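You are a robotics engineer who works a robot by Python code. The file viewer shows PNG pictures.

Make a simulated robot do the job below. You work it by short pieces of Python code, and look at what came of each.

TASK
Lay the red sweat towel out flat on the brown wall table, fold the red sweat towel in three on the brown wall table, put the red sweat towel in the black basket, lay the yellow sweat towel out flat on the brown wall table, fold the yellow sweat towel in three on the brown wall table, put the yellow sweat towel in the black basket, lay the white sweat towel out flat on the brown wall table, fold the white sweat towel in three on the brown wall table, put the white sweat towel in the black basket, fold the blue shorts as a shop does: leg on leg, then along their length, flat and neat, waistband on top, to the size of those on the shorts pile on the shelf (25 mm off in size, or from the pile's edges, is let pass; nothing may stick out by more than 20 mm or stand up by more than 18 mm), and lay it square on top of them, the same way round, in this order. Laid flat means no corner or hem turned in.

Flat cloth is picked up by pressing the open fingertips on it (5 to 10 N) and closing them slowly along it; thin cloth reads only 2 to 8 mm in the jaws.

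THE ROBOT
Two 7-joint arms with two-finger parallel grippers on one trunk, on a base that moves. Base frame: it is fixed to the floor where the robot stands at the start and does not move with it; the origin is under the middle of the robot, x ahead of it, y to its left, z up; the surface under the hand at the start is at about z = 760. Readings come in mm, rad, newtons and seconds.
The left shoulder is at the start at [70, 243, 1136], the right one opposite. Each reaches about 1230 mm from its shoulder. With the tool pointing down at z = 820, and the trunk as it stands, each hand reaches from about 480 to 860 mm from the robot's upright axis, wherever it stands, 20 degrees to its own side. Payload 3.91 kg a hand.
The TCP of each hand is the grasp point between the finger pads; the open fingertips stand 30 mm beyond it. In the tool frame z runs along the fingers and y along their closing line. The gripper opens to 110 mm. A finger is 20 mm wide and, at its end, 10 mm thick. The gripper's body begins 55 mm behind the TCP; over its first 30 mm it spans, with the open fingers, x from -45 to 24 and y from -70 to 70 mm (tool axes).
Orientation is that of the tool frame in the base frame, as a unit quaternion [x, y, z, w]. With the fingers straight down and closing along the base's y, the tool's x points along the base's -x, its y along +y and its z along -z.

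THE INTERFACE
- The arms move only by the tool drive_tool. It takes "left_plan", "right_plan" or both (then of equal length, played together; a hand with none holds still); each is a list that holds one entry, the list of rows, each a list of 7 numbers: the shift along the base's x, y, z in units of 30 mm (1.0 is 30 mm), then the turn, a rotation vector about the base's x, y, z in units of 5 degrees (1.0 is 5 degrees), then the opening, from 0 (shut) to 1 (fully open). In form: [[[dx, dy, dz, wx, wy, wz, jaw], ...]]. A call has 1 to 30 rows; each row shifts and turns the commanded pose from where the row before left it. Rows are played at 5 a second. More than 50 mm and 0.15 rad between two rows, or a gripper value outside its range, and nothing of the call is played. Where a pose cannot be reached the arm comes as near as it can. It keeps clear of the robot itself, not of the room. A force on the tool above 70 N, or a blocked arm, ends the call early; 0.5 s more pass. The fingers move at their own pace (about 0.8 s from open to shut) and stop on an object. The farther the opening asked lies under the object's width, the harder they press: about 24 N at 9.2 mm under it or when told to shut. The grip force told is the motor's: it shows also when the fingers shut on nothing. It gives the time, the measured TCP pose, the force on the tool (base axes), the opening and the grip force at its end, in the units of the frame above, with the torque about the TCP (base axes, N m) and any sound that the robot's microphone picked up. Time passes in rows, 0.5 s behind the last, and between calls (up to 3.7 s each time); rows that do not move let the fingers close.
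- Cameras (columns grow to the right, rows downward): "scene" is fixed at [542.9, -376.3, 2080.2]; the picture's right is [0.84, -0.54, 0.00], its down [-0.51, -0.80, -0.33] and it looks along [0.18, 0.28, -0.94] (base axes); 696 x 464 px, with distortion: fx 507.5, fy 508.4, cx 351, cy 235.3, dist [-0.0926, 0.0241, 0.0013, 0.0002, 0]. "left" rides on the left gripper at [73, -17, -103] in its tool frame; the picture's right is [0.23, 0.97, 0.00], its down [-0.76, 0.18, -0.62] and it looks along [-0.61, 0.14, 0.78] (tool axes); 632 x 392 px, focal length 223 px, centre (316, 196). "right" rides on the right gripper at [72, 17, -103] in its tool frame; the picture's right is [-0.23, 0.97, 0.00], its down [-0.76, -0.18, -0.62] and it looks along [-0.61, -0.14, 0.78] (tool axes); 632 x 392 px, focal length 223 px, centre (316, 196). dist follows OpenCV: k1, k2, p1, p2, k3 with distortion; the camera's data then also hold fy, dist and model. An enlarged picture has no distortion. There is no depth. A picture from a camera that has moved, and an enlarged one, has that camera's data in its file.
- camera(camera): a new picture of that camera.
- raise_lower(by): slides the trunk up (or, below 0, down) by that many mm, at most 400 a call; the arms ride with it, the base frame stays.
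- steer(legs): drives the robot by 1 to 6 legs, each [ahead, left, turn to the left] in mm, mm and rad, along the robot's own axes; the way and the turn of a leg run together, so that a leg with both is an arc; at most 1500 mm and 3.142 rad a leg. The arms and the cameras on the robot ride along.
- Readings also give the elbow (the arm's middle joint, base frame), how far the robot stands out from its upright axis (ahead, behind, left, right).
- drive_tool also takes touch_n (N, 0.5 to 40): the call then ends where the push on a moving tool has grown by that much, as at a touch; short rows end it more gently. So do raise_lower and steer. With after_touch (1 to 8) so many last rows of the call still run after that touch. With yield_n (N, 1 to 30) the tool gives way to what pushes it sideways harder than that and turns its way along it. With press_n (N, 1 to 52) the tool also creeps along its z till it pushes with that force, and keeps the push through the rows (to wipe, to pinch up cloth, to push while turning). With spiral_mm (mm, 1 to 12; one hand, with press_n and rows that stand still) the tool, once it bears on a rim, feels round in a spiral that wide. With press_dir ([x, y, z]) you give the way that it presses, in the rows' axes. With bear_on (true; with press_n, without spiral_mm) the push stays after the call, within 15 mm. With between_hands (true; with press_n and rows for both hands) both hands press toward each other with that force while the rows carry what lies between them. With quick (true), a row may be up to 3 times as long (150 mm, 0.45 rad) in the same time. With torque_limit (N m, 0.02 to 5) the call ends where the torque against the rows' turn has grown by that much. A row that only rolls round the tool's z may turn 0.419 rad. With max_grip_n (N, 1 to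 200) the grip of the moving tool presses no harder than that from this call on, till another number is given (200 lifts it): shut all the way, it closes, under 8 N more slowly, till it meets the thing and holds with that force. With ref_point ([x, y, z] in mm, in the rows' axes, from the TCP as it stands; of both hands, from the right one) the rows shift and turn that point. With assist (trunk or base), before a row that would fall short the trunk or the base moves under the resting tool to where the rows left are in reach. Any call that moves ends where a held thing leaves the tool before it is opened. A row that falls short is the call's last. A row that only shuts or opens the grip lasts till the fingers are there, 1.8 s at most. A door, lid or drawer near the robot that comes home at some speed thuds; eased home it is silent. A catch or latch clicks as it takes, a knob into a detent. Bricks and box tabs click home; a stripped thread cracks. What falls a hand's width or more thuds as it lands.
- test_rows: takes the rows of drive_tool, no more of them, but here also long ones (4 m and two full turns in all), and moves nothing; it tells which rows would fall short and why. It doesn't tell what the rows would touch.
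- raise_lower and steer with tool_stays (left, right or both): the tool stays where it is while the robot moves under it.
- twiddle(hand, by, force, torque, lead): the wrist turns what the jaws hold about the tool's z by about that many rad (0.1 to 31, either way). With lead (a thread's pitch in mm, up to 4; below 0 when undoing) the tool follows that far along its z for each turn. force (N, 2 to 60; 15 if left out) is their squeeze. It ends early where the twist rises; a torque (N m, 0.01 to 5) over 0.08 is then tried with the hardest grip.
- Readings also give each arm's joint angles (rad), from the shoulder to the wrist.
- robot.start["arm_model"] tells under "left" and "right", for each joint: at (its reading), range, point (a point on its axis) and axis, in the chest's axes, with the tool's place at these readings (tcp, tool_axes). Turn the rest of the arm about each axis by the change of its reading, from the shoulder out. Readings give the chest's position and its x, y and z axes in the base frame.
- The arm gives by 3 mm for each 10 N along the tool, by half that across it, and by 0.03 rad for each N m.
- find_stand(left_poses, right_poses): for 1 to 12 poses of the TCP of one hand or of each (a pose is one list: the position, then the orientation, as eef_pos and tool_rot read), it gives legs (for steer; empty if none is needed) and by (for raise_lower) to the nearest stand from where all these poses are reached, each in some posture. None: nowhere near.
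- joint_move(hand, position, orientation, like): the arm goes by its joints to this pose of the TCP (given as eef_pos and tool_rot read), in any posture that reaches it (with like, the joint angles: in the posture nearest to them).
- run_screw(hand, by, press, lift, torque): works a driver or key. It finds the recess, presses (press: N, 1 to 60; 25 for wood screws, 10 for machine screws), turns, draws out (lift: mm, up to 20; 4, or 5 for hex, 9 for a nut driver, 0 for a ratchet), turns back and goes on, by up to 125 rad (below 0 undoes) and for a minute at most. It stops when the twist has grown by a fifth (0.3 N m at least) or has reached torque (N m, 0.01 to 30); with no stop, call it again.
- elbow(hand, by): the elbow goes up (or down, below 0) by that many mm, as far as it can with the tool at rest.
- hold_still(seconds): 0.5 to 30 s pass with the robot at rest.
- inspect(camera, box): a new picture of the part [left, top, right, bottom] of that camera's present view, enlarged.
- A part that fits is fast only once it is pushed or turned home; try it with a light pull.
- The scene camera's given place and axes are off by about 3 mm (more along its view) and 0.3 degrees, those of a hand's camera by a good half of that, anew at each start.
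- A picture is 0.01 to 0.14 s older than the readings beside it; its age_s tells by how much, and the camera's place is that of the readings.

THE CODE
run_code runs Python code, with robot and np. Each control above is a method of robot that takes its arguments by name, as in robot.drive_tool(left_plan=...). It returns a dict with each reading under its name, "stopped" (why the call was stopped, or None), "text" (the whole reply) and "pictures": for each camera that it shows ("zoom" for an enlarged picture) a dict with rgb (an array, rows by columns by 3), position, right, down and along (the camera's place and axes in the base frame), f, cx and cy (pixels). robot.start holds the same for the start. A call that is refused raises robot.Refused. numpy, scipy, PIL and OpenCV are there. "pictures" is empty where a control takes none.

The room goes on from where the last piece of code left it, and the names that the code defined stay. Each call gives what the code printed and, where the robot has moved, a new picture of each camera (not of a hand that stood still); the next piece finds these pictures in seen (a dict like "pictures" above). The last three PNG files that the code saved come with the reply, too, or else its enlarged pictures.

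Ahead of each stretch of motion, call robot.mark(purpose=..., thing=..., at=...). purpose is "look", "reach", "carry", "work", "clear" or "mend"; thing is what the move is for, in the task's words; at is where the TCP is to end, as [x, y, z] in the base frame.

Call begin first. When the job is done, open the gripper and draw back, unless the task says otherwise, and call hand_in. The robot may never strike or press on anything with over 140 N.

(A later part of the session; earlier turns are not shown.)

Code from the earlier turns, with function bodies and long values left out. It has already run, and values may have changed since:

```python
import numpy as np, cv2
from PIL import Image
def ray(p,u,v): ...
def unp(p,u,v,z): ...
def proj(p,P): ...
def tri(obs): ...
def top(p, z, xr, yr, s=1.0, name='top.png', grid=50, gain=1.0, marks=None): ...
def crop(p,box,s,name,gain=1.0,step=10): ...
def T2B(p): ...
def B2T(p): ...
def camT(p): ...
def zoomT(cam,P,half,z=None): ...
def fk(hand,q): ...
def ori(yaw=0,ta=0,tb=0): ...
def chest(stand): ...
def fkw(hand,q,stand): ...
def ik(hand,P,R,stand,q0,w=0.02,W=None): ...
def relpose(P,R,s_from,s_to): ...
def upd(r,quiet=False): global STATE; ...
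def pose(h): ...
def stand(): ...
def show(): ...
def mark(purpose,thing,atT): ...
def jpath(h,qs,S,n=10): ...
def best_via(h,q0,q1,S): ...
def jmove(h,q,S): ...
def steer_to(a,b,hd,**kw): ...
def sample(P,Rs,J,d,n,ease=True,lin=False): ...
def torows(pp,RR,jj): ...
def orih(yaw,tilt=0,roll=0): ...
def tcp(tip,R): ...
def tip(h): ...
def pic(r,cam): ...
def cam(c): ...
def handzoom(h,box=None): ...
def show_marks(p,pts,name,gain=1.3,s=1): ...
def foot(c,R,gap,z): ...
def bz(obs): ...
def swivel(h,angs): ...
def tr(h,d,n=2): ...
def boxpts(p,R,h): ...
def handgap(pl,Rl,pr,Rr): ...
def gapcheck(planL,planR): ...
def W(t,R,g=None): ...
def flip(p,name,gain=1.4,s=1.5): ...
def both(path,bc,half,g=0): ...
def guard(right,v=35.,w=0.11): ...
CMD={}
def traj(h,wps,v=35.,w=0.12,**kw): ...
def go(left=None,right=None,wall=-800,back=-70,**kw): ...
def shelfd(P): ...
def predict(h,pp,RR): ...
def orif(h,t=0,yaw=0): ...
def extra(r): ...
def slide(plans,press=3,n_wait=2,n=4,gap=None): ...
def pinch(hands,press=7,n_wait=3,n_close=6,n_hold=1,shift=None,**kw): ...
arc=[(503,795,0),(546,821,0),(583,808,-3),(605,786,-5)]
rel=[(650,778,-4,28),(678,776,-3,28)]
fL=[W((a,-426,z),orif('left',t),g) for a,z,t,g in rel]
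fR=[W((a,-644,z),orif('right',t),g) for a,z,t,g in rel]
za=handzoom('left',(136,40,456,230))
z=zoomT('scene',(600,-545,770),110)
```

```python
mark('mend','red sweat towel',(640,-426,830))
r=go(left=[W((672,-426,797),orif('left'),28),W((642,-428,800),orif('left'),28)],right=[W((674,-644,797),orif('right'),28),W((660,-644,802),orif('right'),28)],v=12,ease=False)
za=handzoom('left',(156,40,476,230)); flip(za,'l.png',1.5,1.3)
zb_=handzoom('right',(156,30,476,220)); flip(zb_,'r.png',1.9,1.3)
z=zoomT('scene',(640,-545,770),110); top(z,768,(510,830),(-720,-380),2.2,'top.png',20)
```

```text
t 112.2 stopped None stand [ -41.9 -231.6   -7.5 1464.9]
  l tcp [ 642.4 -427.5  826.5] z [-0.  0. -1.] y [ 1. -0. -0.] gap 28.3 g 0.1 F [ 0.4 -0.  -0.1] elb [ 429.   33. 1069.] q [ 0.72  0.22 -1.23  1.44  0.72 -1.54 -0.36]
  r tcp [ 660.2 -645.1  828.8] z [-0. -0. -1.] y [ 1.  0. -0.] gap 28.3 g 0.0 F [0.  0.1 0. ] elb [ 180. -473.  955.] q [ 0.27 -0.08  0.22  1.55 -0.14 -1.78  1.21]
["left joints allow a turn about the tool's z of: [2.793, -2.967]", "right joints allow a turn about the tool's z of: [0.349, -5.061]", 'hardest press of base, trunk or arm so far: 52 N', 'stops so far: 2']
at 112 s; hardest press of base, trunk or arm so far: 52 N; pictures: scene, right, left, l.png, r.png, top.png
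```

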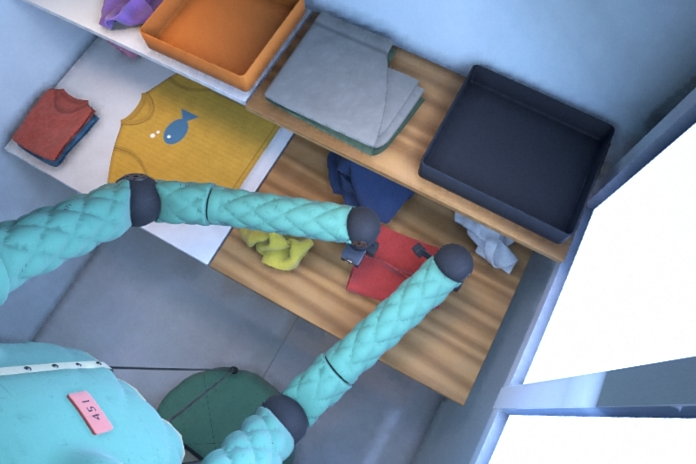

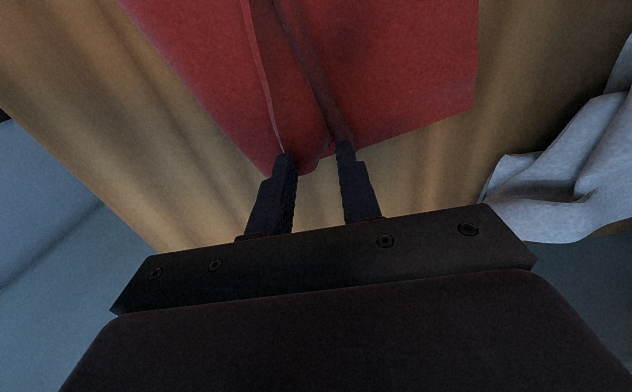

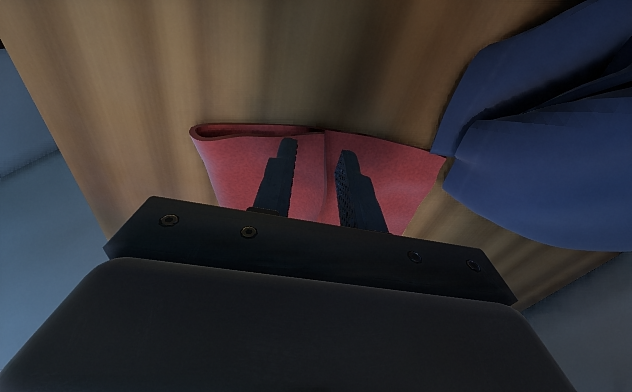

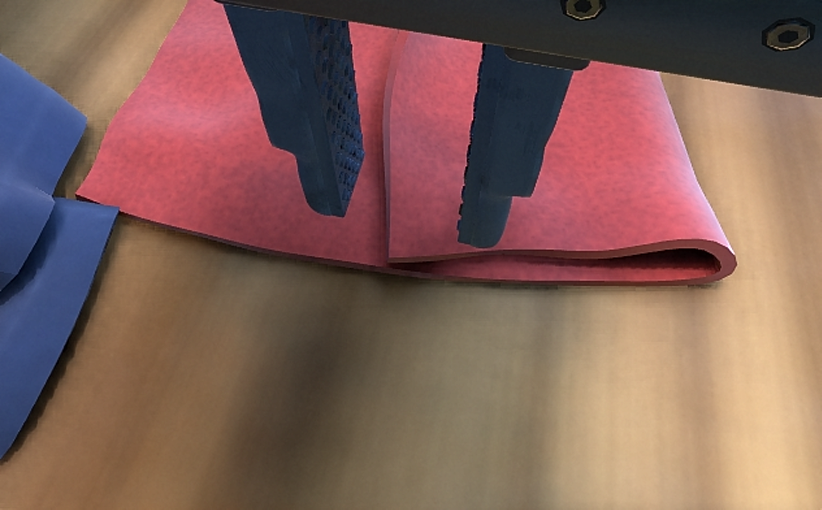

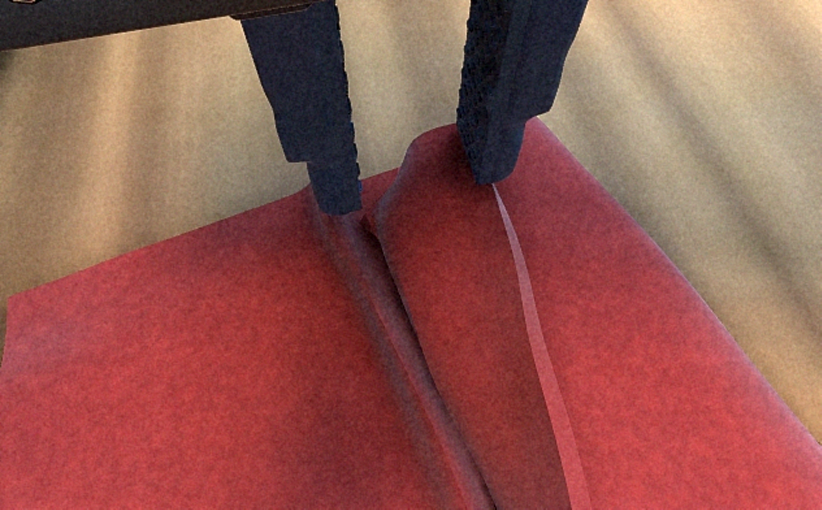

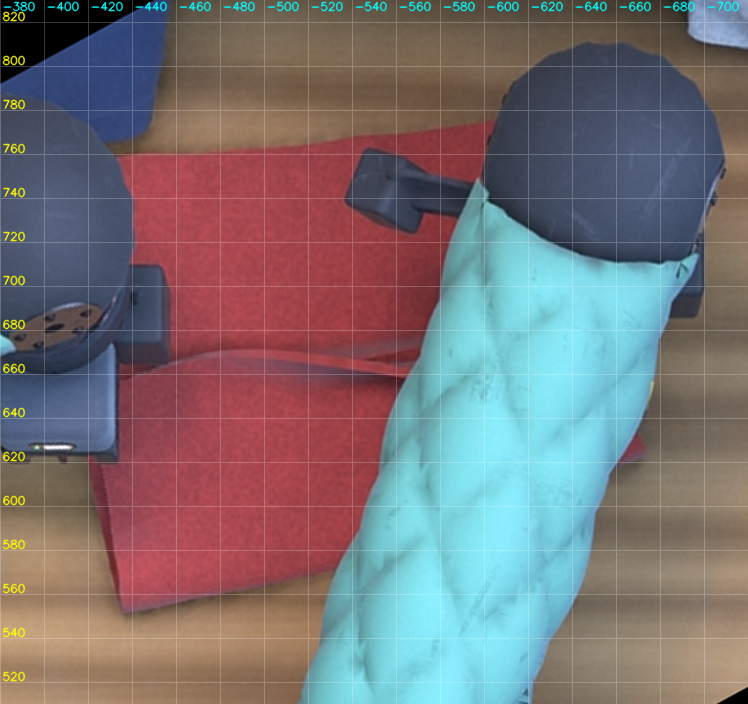

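```python
mark('mend','red sweat towel',(566,-640,798))
go(right=[W((628,-652,806),orif('right'),6),W((630,-652,772),orif('right'),6)],v=12,ease=False,quiet=True)
slide({'right':(-66,11,0)},press=3,n=7)
r=go(right=[W((564,-641,786),orif('right'),6)],v=10,ease=False)
zb_=handzoom('right',(156,30,476,220)); flip(zb_,'r.png',1.9,1.3)
pl=cam('left'); flip(pl,'l.png',1.4,1.5)
z=zoomT('scene',(640,-545,770),110); top(z,768,(510,830),(-720,-380),2.2,'top.png',20)
```

```text
["right joints allow a turn about the tool's z of: [0.349, -5.061]", 'hardest press of base, trunk or arm so far: 52 N', 'stops so far: 2']
right tip [ 563.9 -642.3  768.4] [ 1.1 -0.1  2.4]
t 117.1 stopped None stand [ -41.9 -231.6   -7.5 1465.3]
  l tcp [ 642.3 -427.5  826.9] z [-0.  0. -1.] y [ 1. -0. -0.] gap 28.3 g 0.0 F [ 0.4  0.3 -0.1] elb [ 429.   32. 1070.] q [ 0.72  0.22 -1.23  1.44  0.72 -1.54 -0.36]
  r tcp [ 564.5 -641.4  814.4] z [-0.01 -0.   -1.  ] y [ 1.    0.   -0.01] gap 6.4 g 0.0 F [ 0.2 -0.1  0.1] elb [  93. -455.  932.] q [ 0.1  -0.09  0.24  1.73 -0.12 -1.8   1.18]
["right joints allow a turn about the tool's z of: [0.175, -5.236]", 'hardest press of base, trunk or arm so far: 52 N', 'stops so far: 2']
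at 117 s; hardest press of base, trunk or arm so far: 52 N; pictures: scene, right, r.png, l.png, top.png
```

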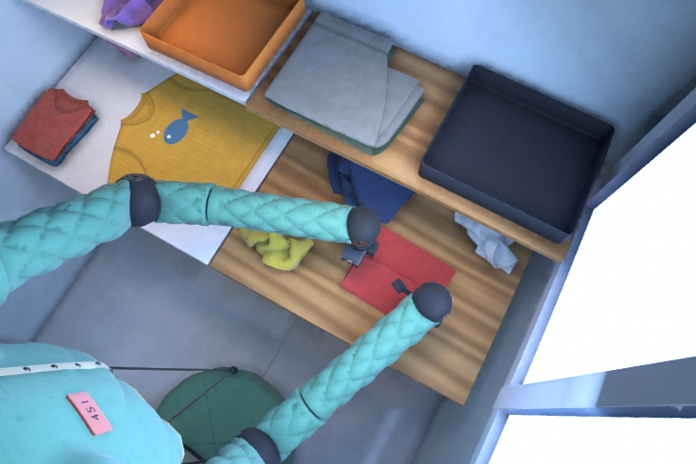

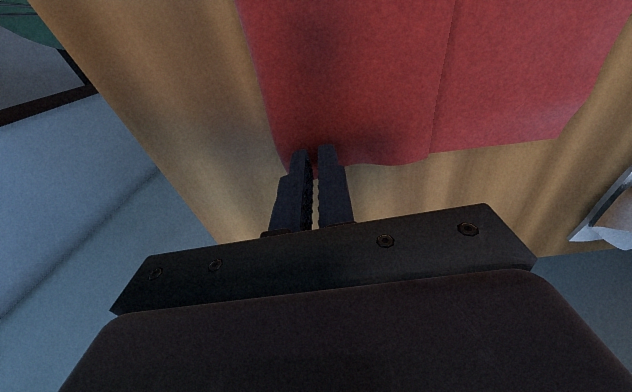

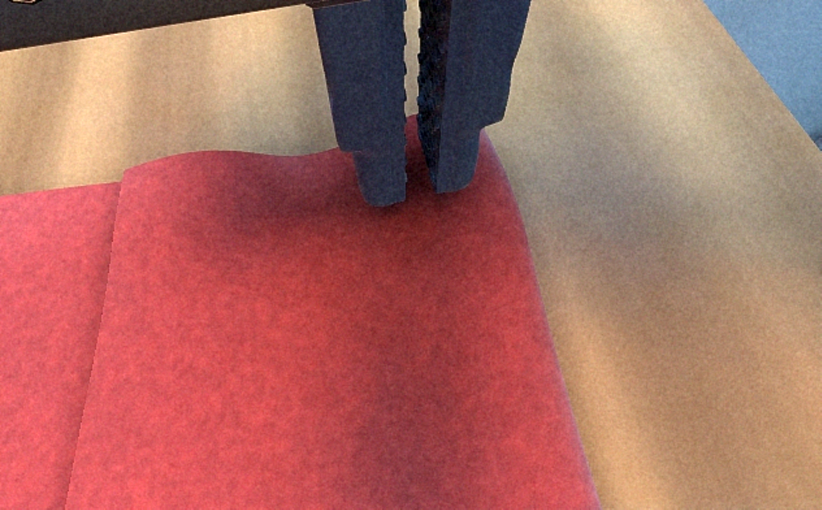

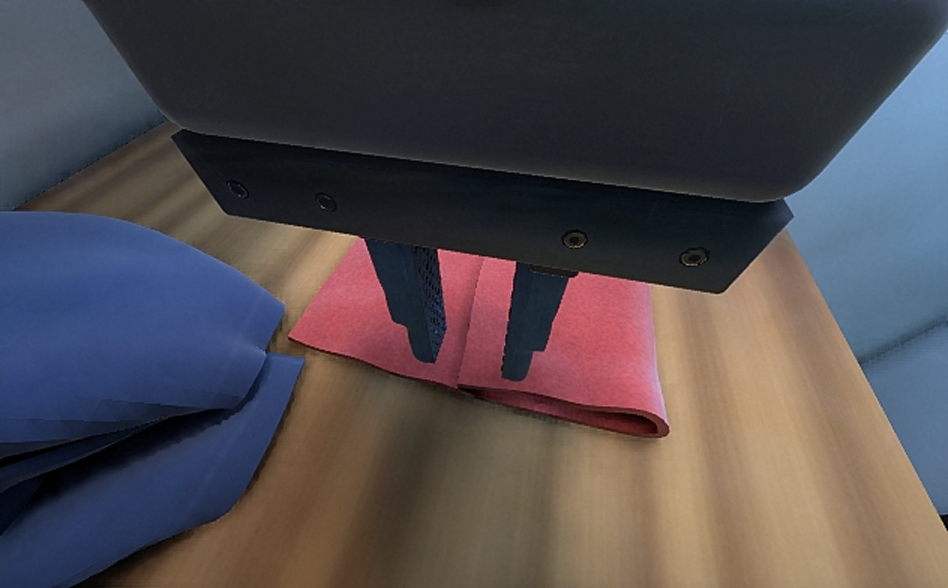

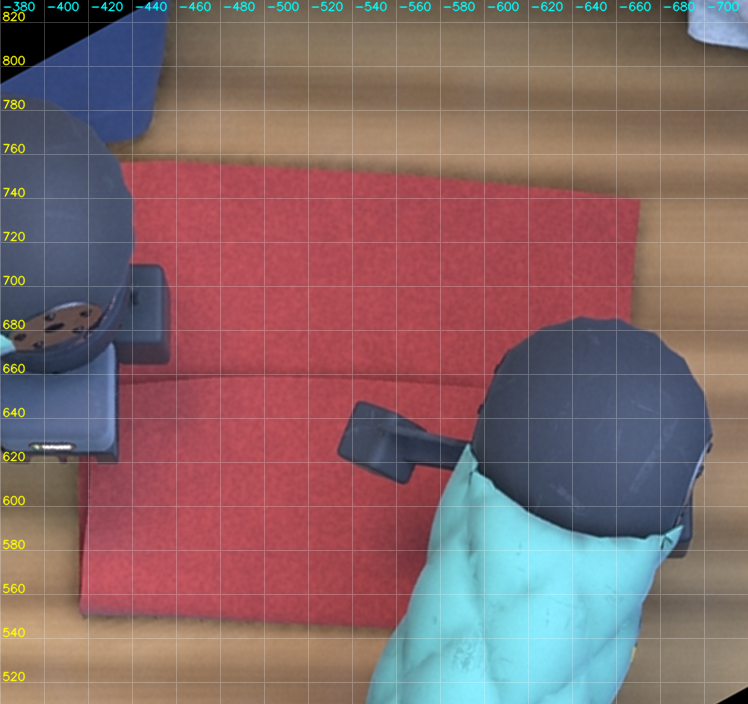

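```python
RL=orif('left',0,-4); RR_=orif('right',0,-4)
gL=np.array([740,-440,0.]); gR=np.array([723,-655,0.])
planL=[W((690,-434,800),RL,24),W(gL+[0,0,782],RL,24)]; planR=[W((640,-648,800),RR_,24),W(gR+[0,0,782],RR_,24)]
go(left=planL,right=planR,dry=True)
mark('reach','red sweat towel',planR[-1][0])
r=go(left=planL,right=planR,v=28)
pl=handzoom('left',(236,80,396,180)); pr=handzoom('right',(236,90,396,190))
show_marks(pl,foot(gL,RL,24,765),'l.png',1.6,1); show_marks(pr,foot(gR,RR_,24,765),'r.png',2,1)
```

```text
right arm reaches b -691 elbow a [130. 156. 181. 204. 227. 250.]
left q min [ 0.73  0.12 -1.22  1.11  0.75 -1.52 -0.61] max [ 0.81  0.22 -1.2   1.4   0.8  -1.43 -0.4 ] err [0. 0.] elbow end [ 464.  -20. 1104.] arm-shelf gap 27 lowest body z 867
right q min [ 0.14 -0.1   0.23  1.3  -0.17 -1.8   1.2 ] max [ 0.41 -0.08  0.24  1.69 -0.13 -1.69  1.3 ] err [0. 0.] elbow end [ 250. -480.  985.] arm-shelf gap 35 lowest body z 867
rows 7
every row is in reach
t 119.2 stopped None stand [ -42.  -231.5   -7.5 1465.2]
  l tcp [ 740.4 -439.3  808.7] z [ 0.01  0.01 -1.  ] y [ 1.   -0.07  0.01] gap 25.5 g 0.0 F [ 0.   0.1 -0.1] elb [ 459.  -21. 1099.] q [ 0.8   0.13 -1.21  1.15  0.77 -1.44 -0.58]
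  r tcp [ 722.9 -655.2  810.6] z [-0.01 -0.   -1.  ] y [ 1.   -0.07 -0.01] gap 24.4 g 0.2 F [ 0.2 -0.1  0. ] elb [ 238. -481.  980.] q [ 0.39 -0.08  0.26  1.35 -0.17 -1.7   1.28]
["left joints allow a turn about the tool's z of: [2.443, -3.665]", "right joints allow a turn about the tool's z of: [0.698, -5.061]", 'hardest press of base, trunk or arm so far: 52 N', 'stops so far: 2']
at 119 s; hardest press of base, trunk or arm so far: 52 N; pictures: scene, right, left, l.png, r.png
```

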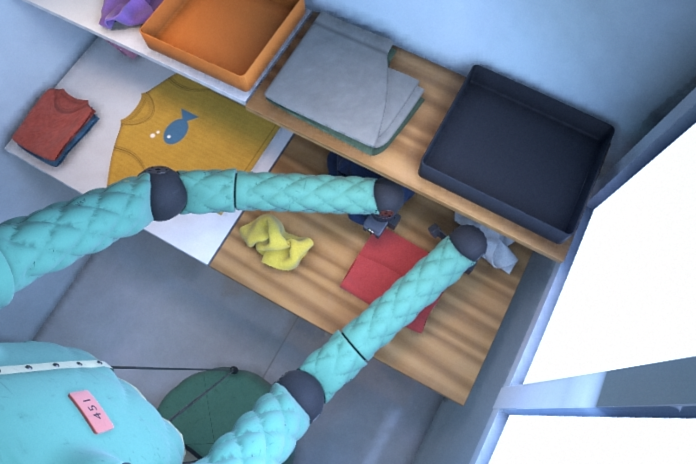

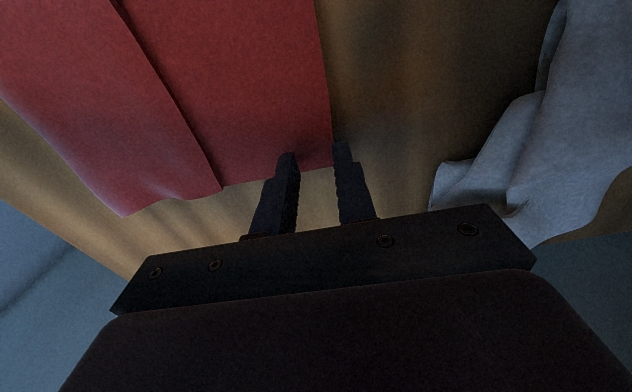

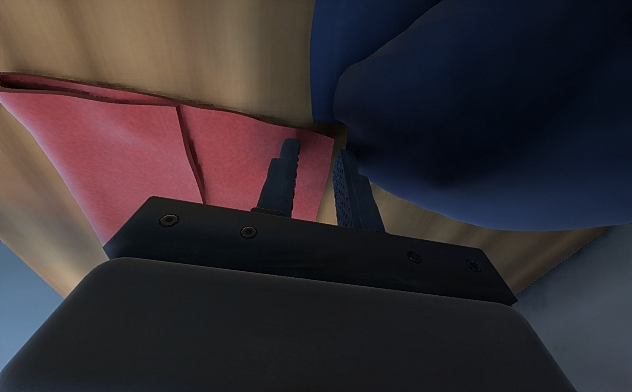

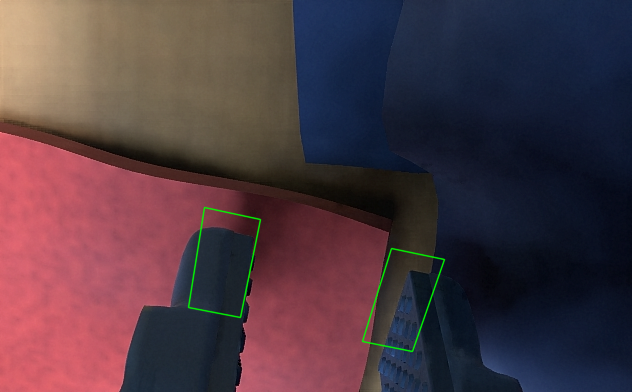

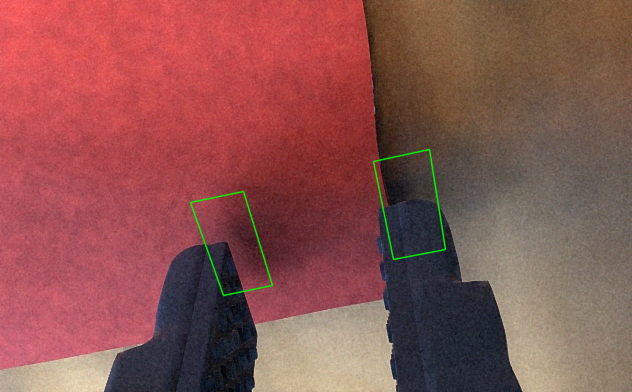

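```python
gL=np.array([736.5,-439,0.]); gR=np.array([720.5,-656,0.])
mark('reach','red sweat towel',gR+[0,0,794])
go(left=[W(gL+[0,0,766],RL,24)],right=[W(gR+[0,0,766],RR_,24)],v=8,ease=False,quiet=True)
r=pinch(['left','right'],shift=(-9,0.5,0),n_close=5)
za=handzoom('left',(236,90,396,190)); zb_=handzoom('right',(236,100,396,200)); flip(za,'l.png',1.6,1); flip(zb_,'r.png',1.8,1)
```

```text
["left joints allow a turn about the tool's z of: [2.443, -3.665]", "right joints allow a turn about the tool's z of: [0.698, -5.061]", 'hardest press of base, trunk or arm so far: 52 N', 'stops so far: 2']
left tip [ 729.1 -438.   764. ] gap 0.0 F [2.4 0.  6.5]
right tip [ 713.  -656.   763.7] gap 0.0 F [2.  0.9 6.6]
at 122 s; hardest press of base, trunk or arm so far: 52 N; pictures: scene, right, left, l.png, r.png
```

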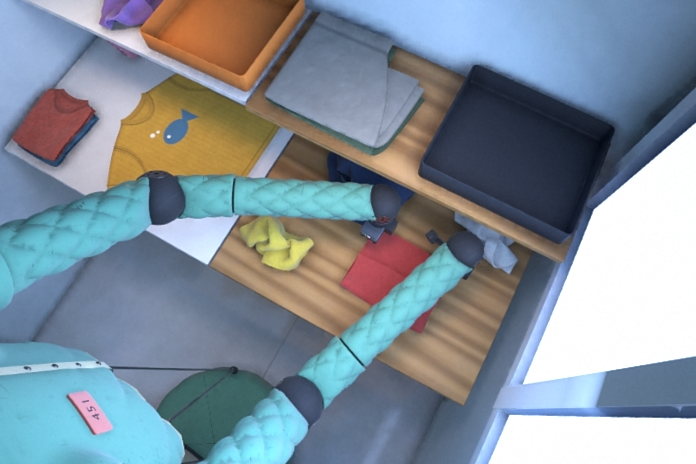

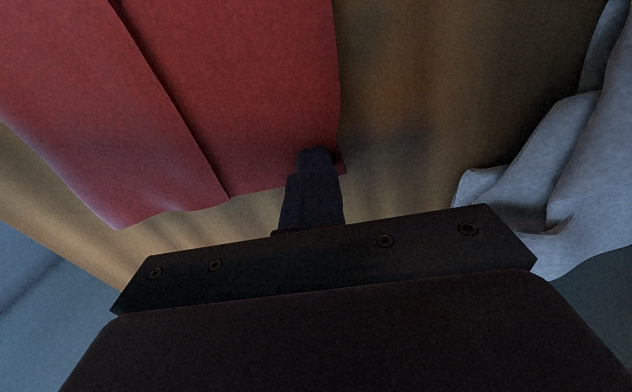

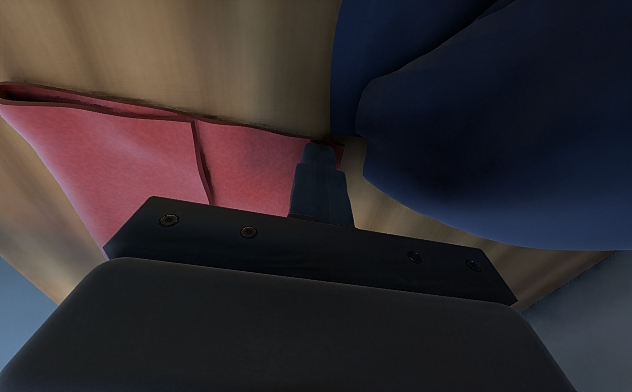

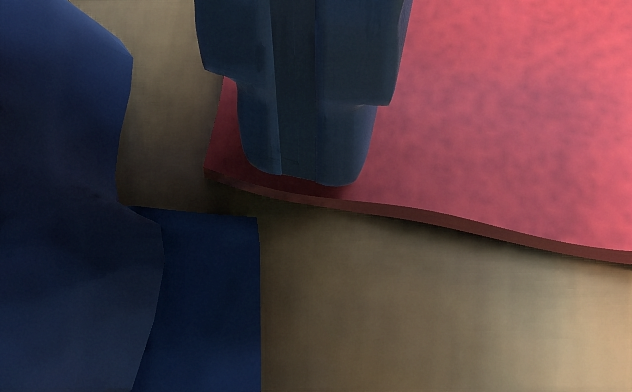

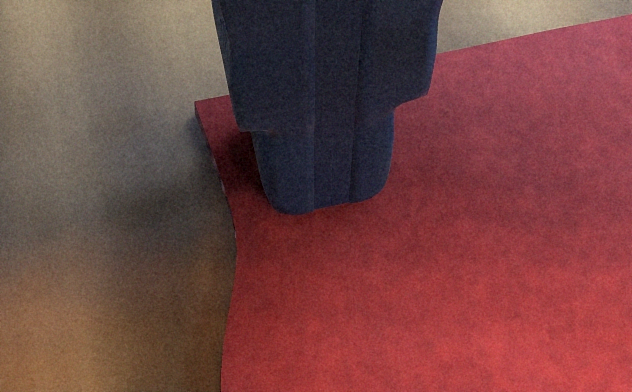

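```python
eL=[unp(za,632-205,392-168,766),unp(za,632-222,392-76,766)]; eR=[unp(zb_,632-196,392-102,766),unp(zb_,632-236,392-245,765),unp(zb_,632-222,392-385,765)]
print(eL,eR)
```

```text
[array([ 744.89, -424.37,  766.  ]), array([ 745.99, -441.89,  766.  ])] [array([ 729.67, -672.25,  766.  ]), array([ 729.43, -644.48,  765.  ]), array([ 736.61, -624.3 ,  765.  ])]
at 122 s; hardest press of base, trunk or arm so far: 52 N; pictures: none, as the robot has not moved
```

```python
gL=np.array([721.5,-439,0.]); gR=np.array([706.5,-656,0.])
mark('mend','red sweat towel',gR+[0,0,794])
go(left=[W((728,-439,775),RL,0),W(gL+[0,0,776],RL,34),W(gL+[0,0,766],RL,34)],right=[W((712,-656,775),RR_,0),W(gR+[0,0,776],RR_,34),W(gR+[0,0,766],RR_,34)],v=5,ease=False,quiet=True)
r=pinch(['left','right'],shift=(-14,1,0))
za=handzoom('left',(236,90,396,190)); zb_=handzoom('right',(236,100,396,200)); flip(za,'l.png',1.6,1); flip(zb_,'r.png',1.8,1)
```

```text
["left joints allow a turn about the tool's z of: [2.618, -3.491]", "right joints allow a turn about the tool's z of: [0.524, -5.061]", 'hardest press of base, trunk or arm so far: 52 N', 'stops so far: 2']
left tip [ 707.8 -438.6  764.4] gap 6.2 F [ 2.9 -0.9  7.5]
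right tip [ 692.7 -655.1  763.9] gap 4.2 F [2.3 0.9 6.4]
at 126 s; hardest press of base, trunk or arm so far: 52 N; pictures: scene, right, left, l.png, r.png
```

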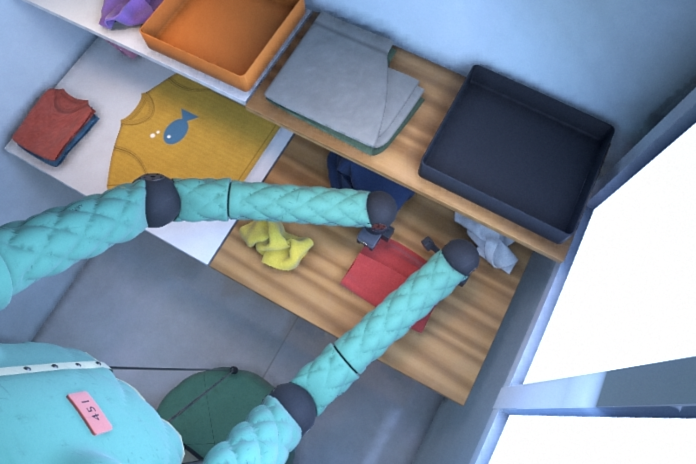

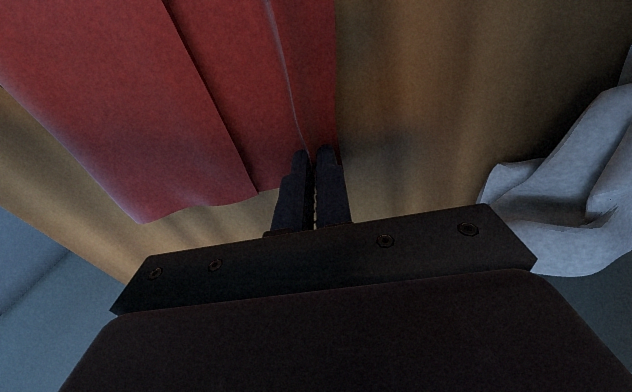

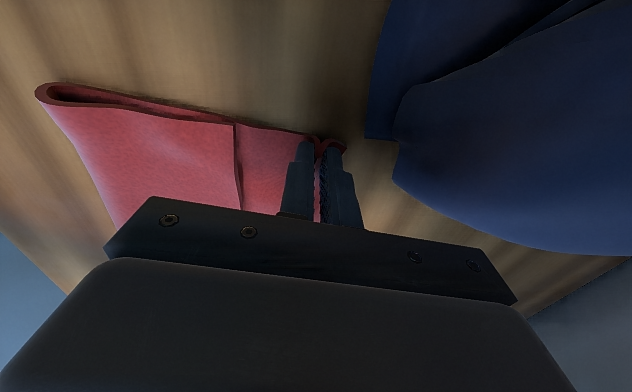

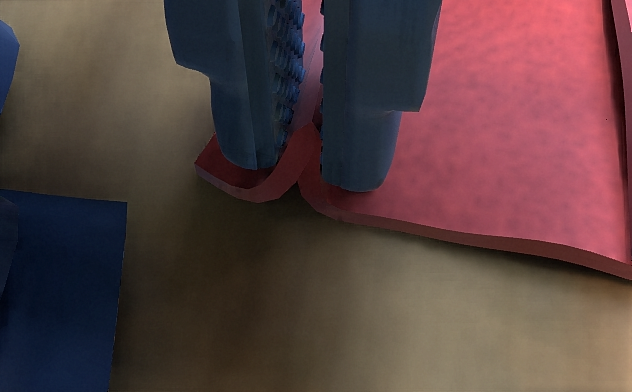

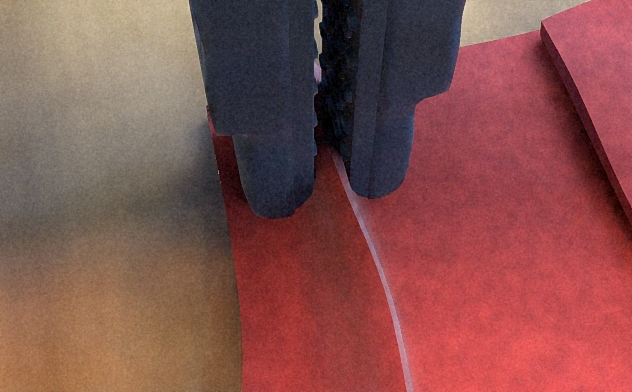

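```python
pl=cam('left'); pr=cam('right'); print(unp(pl,234,124,769),unp(pr,258,191,769))
arc=[(698,790,10),(668,813,25),(640,808,40),(618,794,50)]
fL=[W((a,-438+(708-a)*0.06,z),orif('left',t,-4),0) for a,z,t in arc]; fR=[W((a-14,-655+(708-a)*0.06,z),orif('right',t,-4),0) for a,z,t in arc]
go(left=fL,right=fR,dry=True)
```

```text
[ 655.85 -419.89  769.  ] [ 645.36 -664.9   769.  ]
right arm reaches b -689 elbow a [193. 162. 126.  91.  55.  19. -20.]
left q min [ 0.61  0.16 -1.47  1.21 -0.24 -1.43 -0.54] max [ 0.76  0.29 -1.22  1.63  0.73 -1.36  0.  ] err [0. 0.] elbow end [ 381.   80. 1036.] arm-shelf gap 55 lowest body z 795
right q min [-0.12 -0.15  0.25  1.4  -0.15 -1.66  1.07] max [ 0.33 -0.09  0.3   1.82  0.27 -0.87  1.28] err [0. 0.] elbow end [ -19. -410.  928.] arm-shelf gap 62 lowest body z 795
rows 10
every row is in reach
at 126 s; hardest press of base, trunk or arm so far: 52 N; pictures: scene
```

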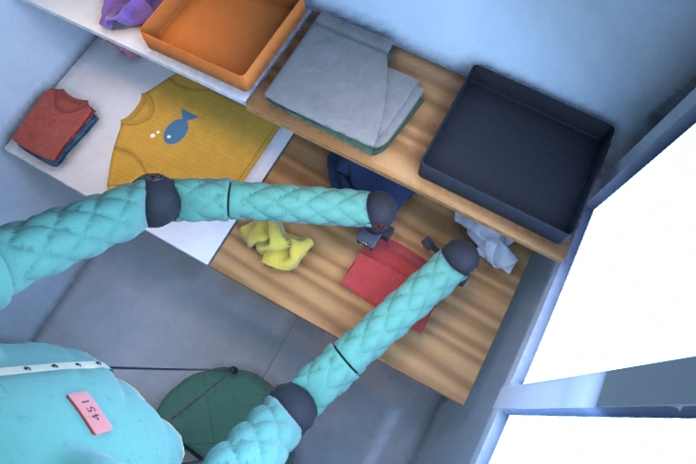

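```python
mark('work','red sweat towel',fR[-1][0])
r=go(left=fL,right=fR,v=15,w=0.09,tail=1)
za=handzoom('left',(176,60,456,230)); flip(za,'l.png',1.5,1.3)
zb_=handzoom('right',(156,30,476,220)); flip(zb_,'r.png',1.9,1.3)
z=zoomT('scene',(620,-545,770),110); top(z,775,(510,760),(-720,-380),2.2,'top.png',20)
```

```text
t 129.2 stopped None stand [ -41.9 -231.6   -7.5 1465.1]
  l tcp [ 593.5 -430.6  810.5] z [ 0.76 -0.05 -0.65] y [ 0.65 -0.05  0.76] gap 3.9 g 24.2 F [-0.8  0.4  1.2] elb [ 382.   70. 1036.] q [ 0.62  0.28 -1.49  1.63 -0.24 -1.38  0.02]
  r tcp [ 579.9 -647.9  810.5] z [ 0.76 -0.05 -0.65] y [ 0.65 -0.05  0.76] gap 4.2 g 23.9 F [0.  0.4 0.2] elb [ -36. -437.  926.] q [-0.14 -0.09  0.26  1.83  0.29 -0.86  1.12]
["left joints allow a turn about the tool's z of: [3.84, -2.967]", "right joints allow a turn about the tool's z of: [0.0, -6.283]", 'hardest press of base, trunk or arm so far: 52 N', 'stops so far: 2']
at 129 s; hardest press of base, trunk or arm so far: 52 N; pictures: scene, right, left, l.png, r.png, top.png
```

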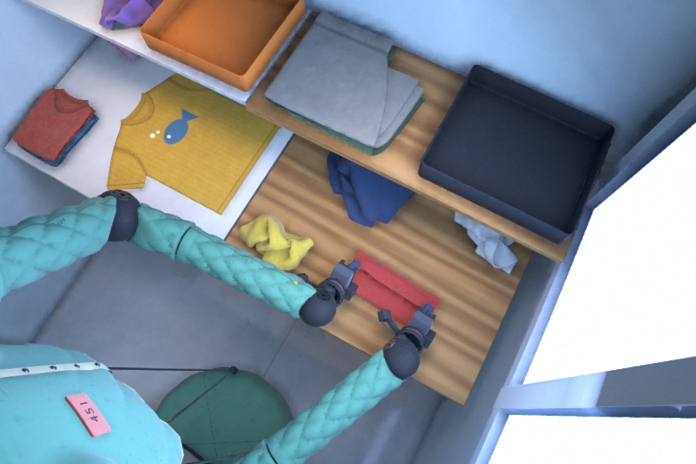

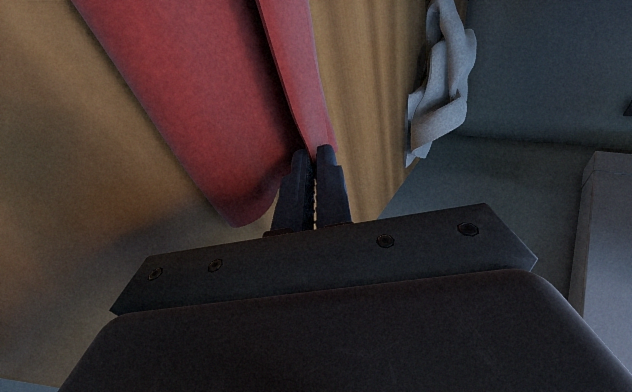

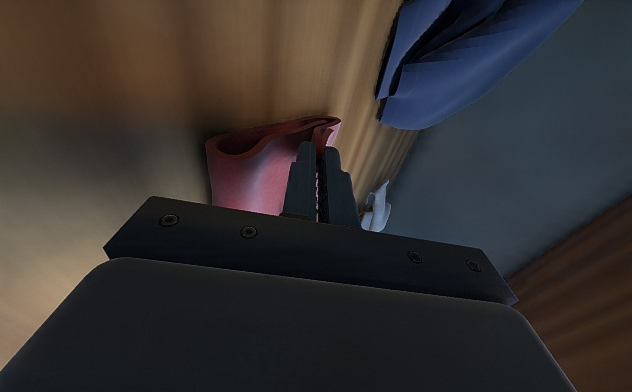

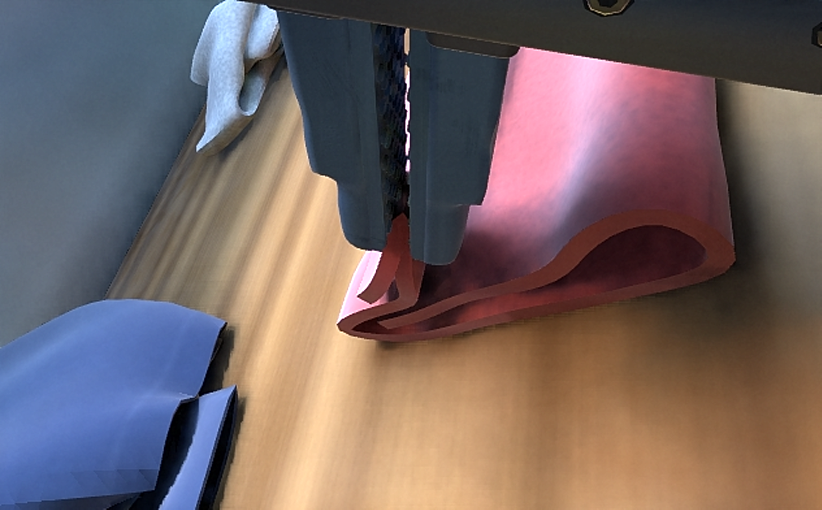

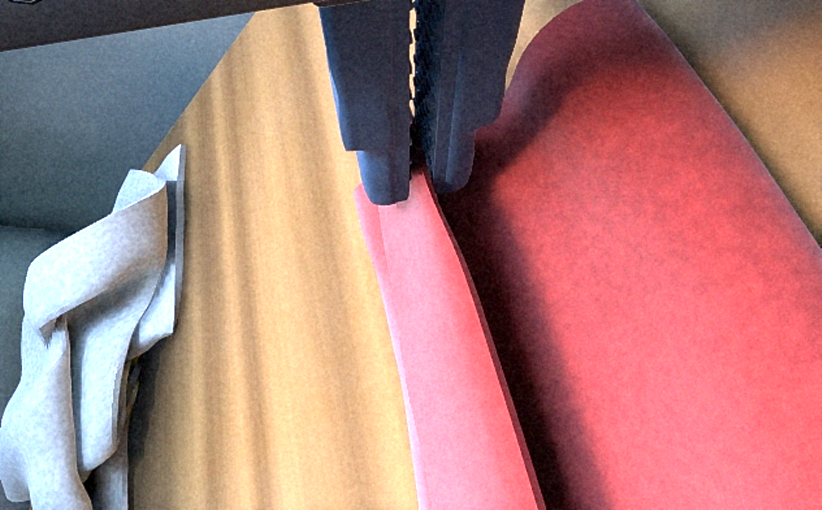

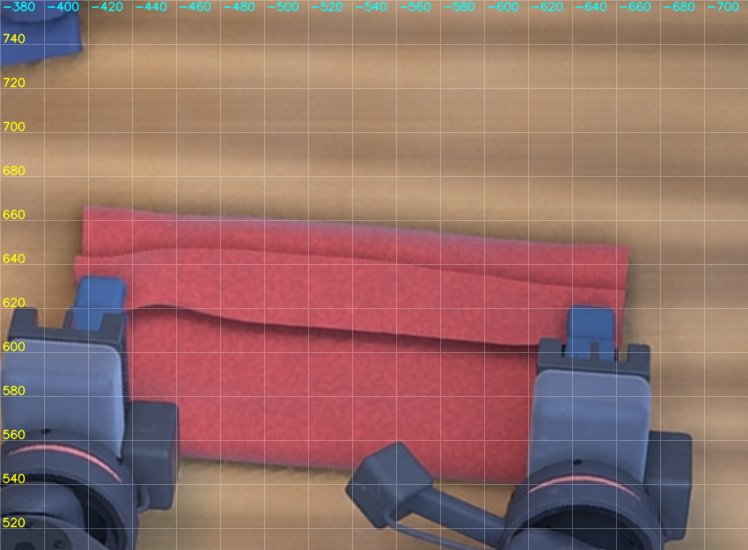

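```python
def relpose_open(h,gap,keep=-1,back=0,up=0):
    """open while the finger on tool side `keep` (-1: -y) stays"""
    p,R=CMD[h] if CMD.get(h) is not None else pose(h)
    return (p-keep*R[:,1]*(gap-4)/2-back*R[:,2]+np.array([0,0,up]),R,gap)
mark('clear','red sweat towel',pose('right')[0])
r=go(left=[relpose_open('left',40)],right=[relpose_open('right',40)],n=4,ease=False,tail=1)
za=handzoom('left',(176,60,456,230)); flip(za,'l.png',1.5,1.3)
z=zoomT('scene',(620,-545,770),110); top(z,775,(510,760),(-720,-380),2.2,'top.png',20)
```

```text
t 130.6 stopped None stand [ -41.9 -231.6   -7.5 1465.2]
  l tcp [ 604.9 -430.4  824.1] z [ 0.76 -0.05 -0.65] y [ 0.65 -0.04  0.76] gap 40.3 g 0.1 F [-1.1  0.6  1.2] elb [ 389.   72. 1041.] q [ 0.64  0.28 -1.48  1.64 -0.22 -1.38  0.  ]
  r tcp [ 591.3 -648.8  824. ] z [ 0.76 -0.05 -0.65] y [ 0.65 -0.05  0.76] gap 40.3 g 0.0 F [-0.2  0.3  0.1] elb [ -24. -438.  925.] q [-0.11 -0.1   0.26  1.84  0.28 -0.88  1.13]
["left joints allow a turn about the tool's z of: [3.84, -2.967]", "right joints allow a turn about the tool's z of: [0.0, -6.283]", 'hardest press of base, trunk or arm so far: 52 N', 'stops so far: 2']
at 131 s; hardest press of base, trunk or arm so far: 52 N; pictures: scene, right, left, l.png, top.png
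```

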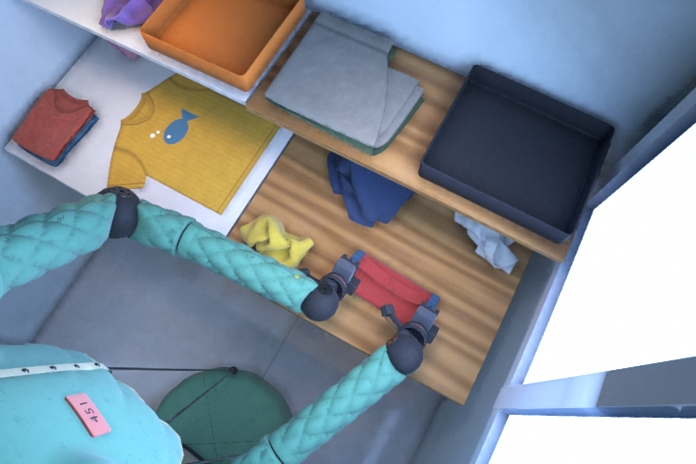

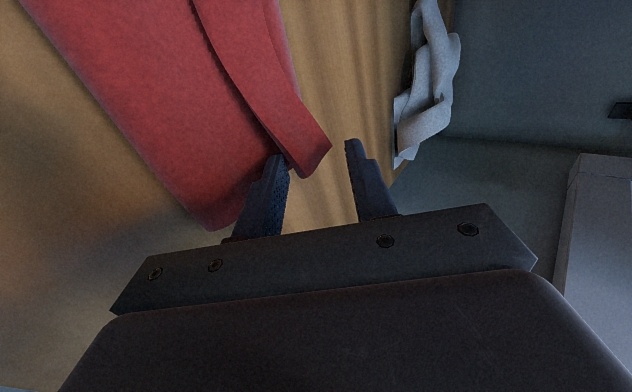

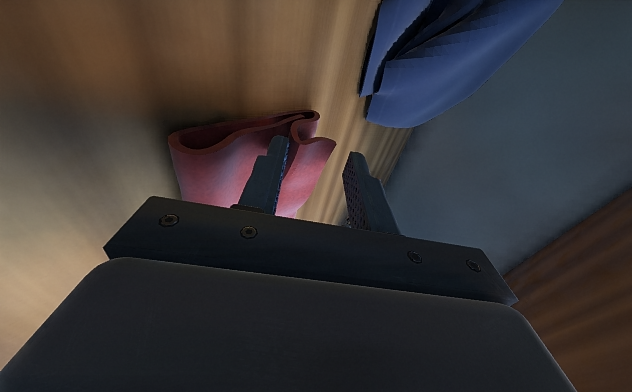

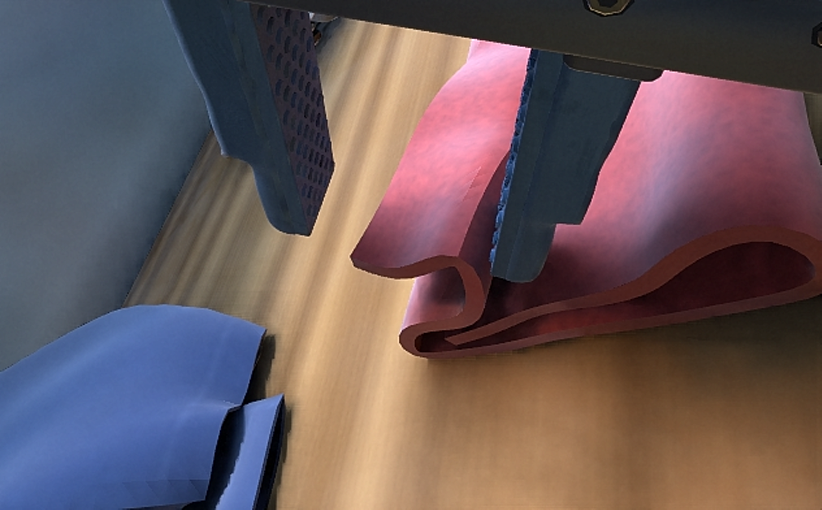

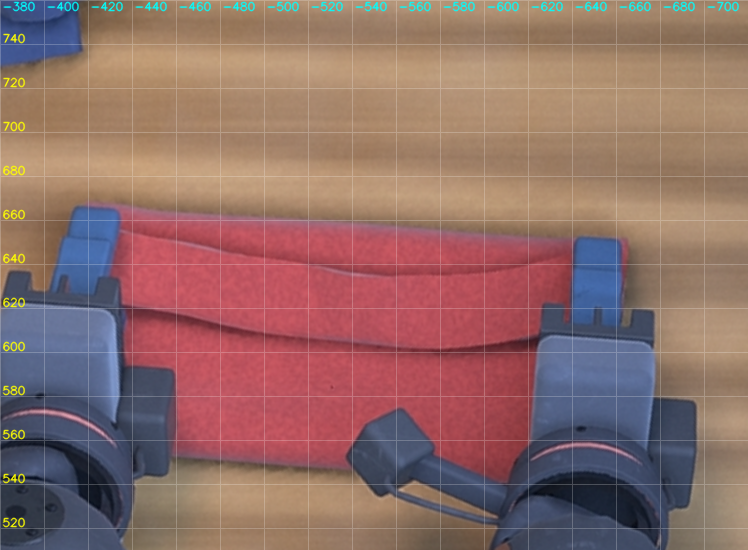

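```python
def side(p,bf,ar,zr=(755,830),s=5,name='s.png',gain=1.5):
    aa=np.arange(ar[0],ar[1],1/s); zz=np.arange(zr[1],zr[0],-1/s); A,Z=np.meshgrid(aa,zz); Bb=bf(A) if callable(bf) else np.full_like(A,bf)
    uv=proj(p,np.stack([A,Bb,Z],-1)).astype(np.float32); im=np.clip(cv2.remap(np.ascontiguousarray(p['rgb']),uv[...,0],uv[...,1],cv2.INTER_CUBIC)*float(gain),0,255).astype(np.uint8)
    ov=im.copy()
    for zv in range(int(np.ceil(zr[0]/10))*10,zr[1],10): cv2.line(ov,(0,int((zr[1]-zv)*s)),(im.shape[1],int((zr[1]-zv)*s)),(255,255,255),1)
    for av in range(int(np.ceil(ar[0]/10))*10,ar[1],10): cv2.line(ov,(int((av-ar[0])*s),0),(int((av-ar[0])*s),im.shape[0]),(255,255,255),1)
    im=cv2.addWeighted(ov,0.25,im,0.75,0)
    for zv in range(int(np.ceil(zr[0]/10))*10,zr[1],10): cv2.putText(im,str(zv),(2,int((zr[1]-zv)*s)-2),0,0.38,(255,255,0),1,cv2.LINE_AA)
    for av in range(int(np.ceil(ar[0]/20))*20,ar[1],20): cv2.putText(im,str(av),(int((av-ar[0])*s)+2,10),0,0.38,(0,255,255),1,cv2.LINE_AA)
    if name: Image.fromarray(im).save(name)
    return im
za=handzoom('left',(156,60,436,230)); zb_=handzoom('right',(176,70,436,250))
side(za,-419,(540,700),name='l.png'); side(zb_,-661,(525,685),name='r.png',gain=1.7)
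flip(zb_,'r2.png',1.7,1.3)
```

```text
at 131 s; hardest press of base, trunk or arm so far: 52 N; pictures: l.png, r.png, r2.png
```

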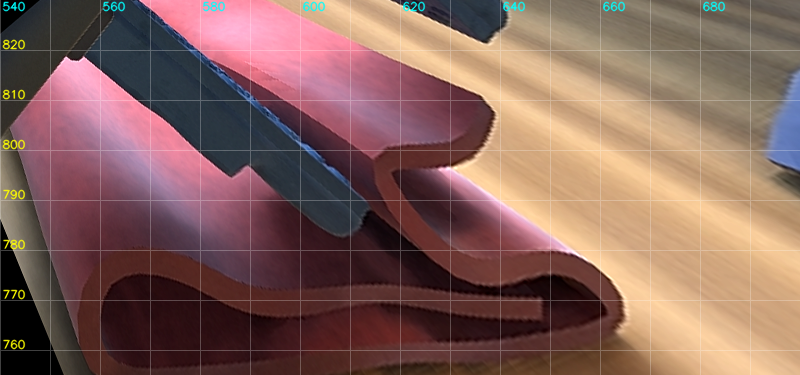

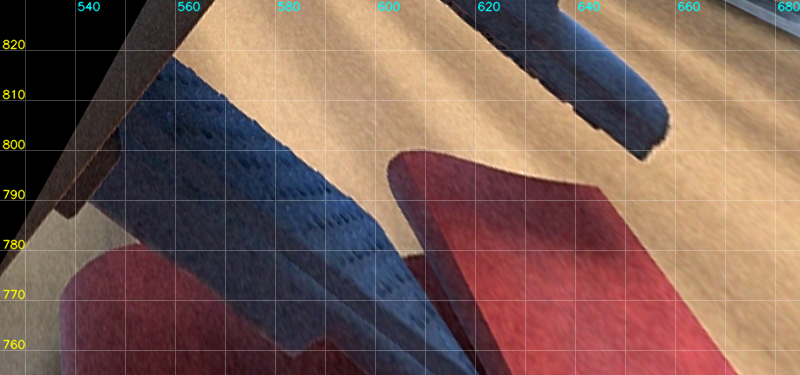

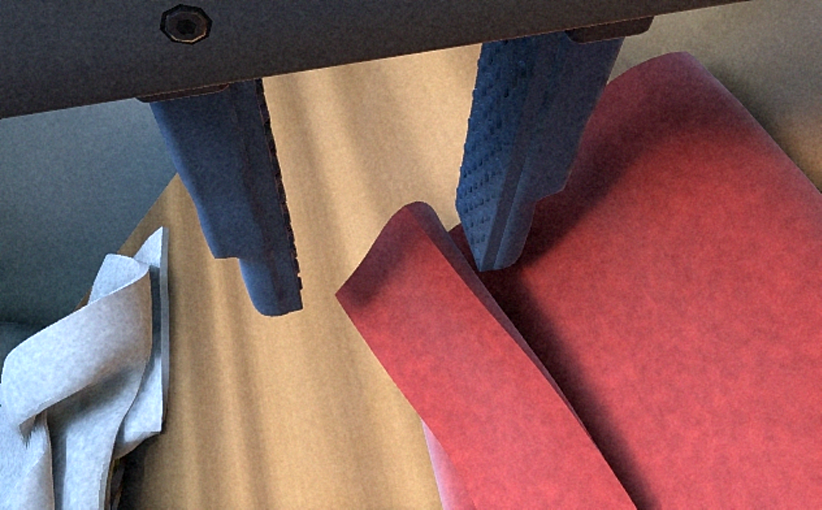

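```python
pL=[W((622,-432,812),orif('left',25,-4),60),W((622,-432,792),orif('left',0,-4),72)]
pR=[W((615,-649,812),orif('right',25,-4),60),W((620,-649,792),orif('right',0,-4),72)]
mark('work','red sweat towel',pR[-1][0])
r=go(left=pL,right=pR,v=15,w=0.11,tail=1)
za=handzoom('left',(156,50,436,220)); zb_=handzoom('right',(176,60,436,240))
side(za,-418,(540,700),name='l.png'); flip(zb_,'r2.png',1.7,1.3)
z=zoomT('scene',(620,-545,770),110); top(z,775,(510,760),(-720,-380),2.2,'top.png',20)
```

```text
t 133.3 stopped None stand [ -41.9 -231.6   -7.5 1465.7]
  l tcp [ 620.  -431.   819.5] z [-0.01 -0.   -1.  ] y [ 1.   -0.07 -0.01] gap 71.1 g 0.1 F [ 0.  -0.1 -0.1] elb [ 417.   34. 1060.] q [ 0.69  0.22 -1.23  1.46  0.71 -1.54 -0.41]
  r tcp [ 618.3 -648.8  819.3] z [-0.01  0.   -1.  ] y [ 1.   -0.07 -0.01] gap 71.1 g 0.0 F [-0.1  0.   0. ] elb [ 140. -479.  943.] q [ 0.2  -0.06  0.21  1.62 -0.1  -1.79  1.29]
["left joints allow a turn about the tool's z of: [2.793, -2.967]", "right joints allow a turn about the tool's z of: [0.349, -5.236]", 'hardest press of base, trunk or arm so far: 52 N', 'stops so far: 2']
at 133 s; hardest press of base, trunk or arm so far: 52 N; pictures: scene, right, left, l.png, r2.png, top.png
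```

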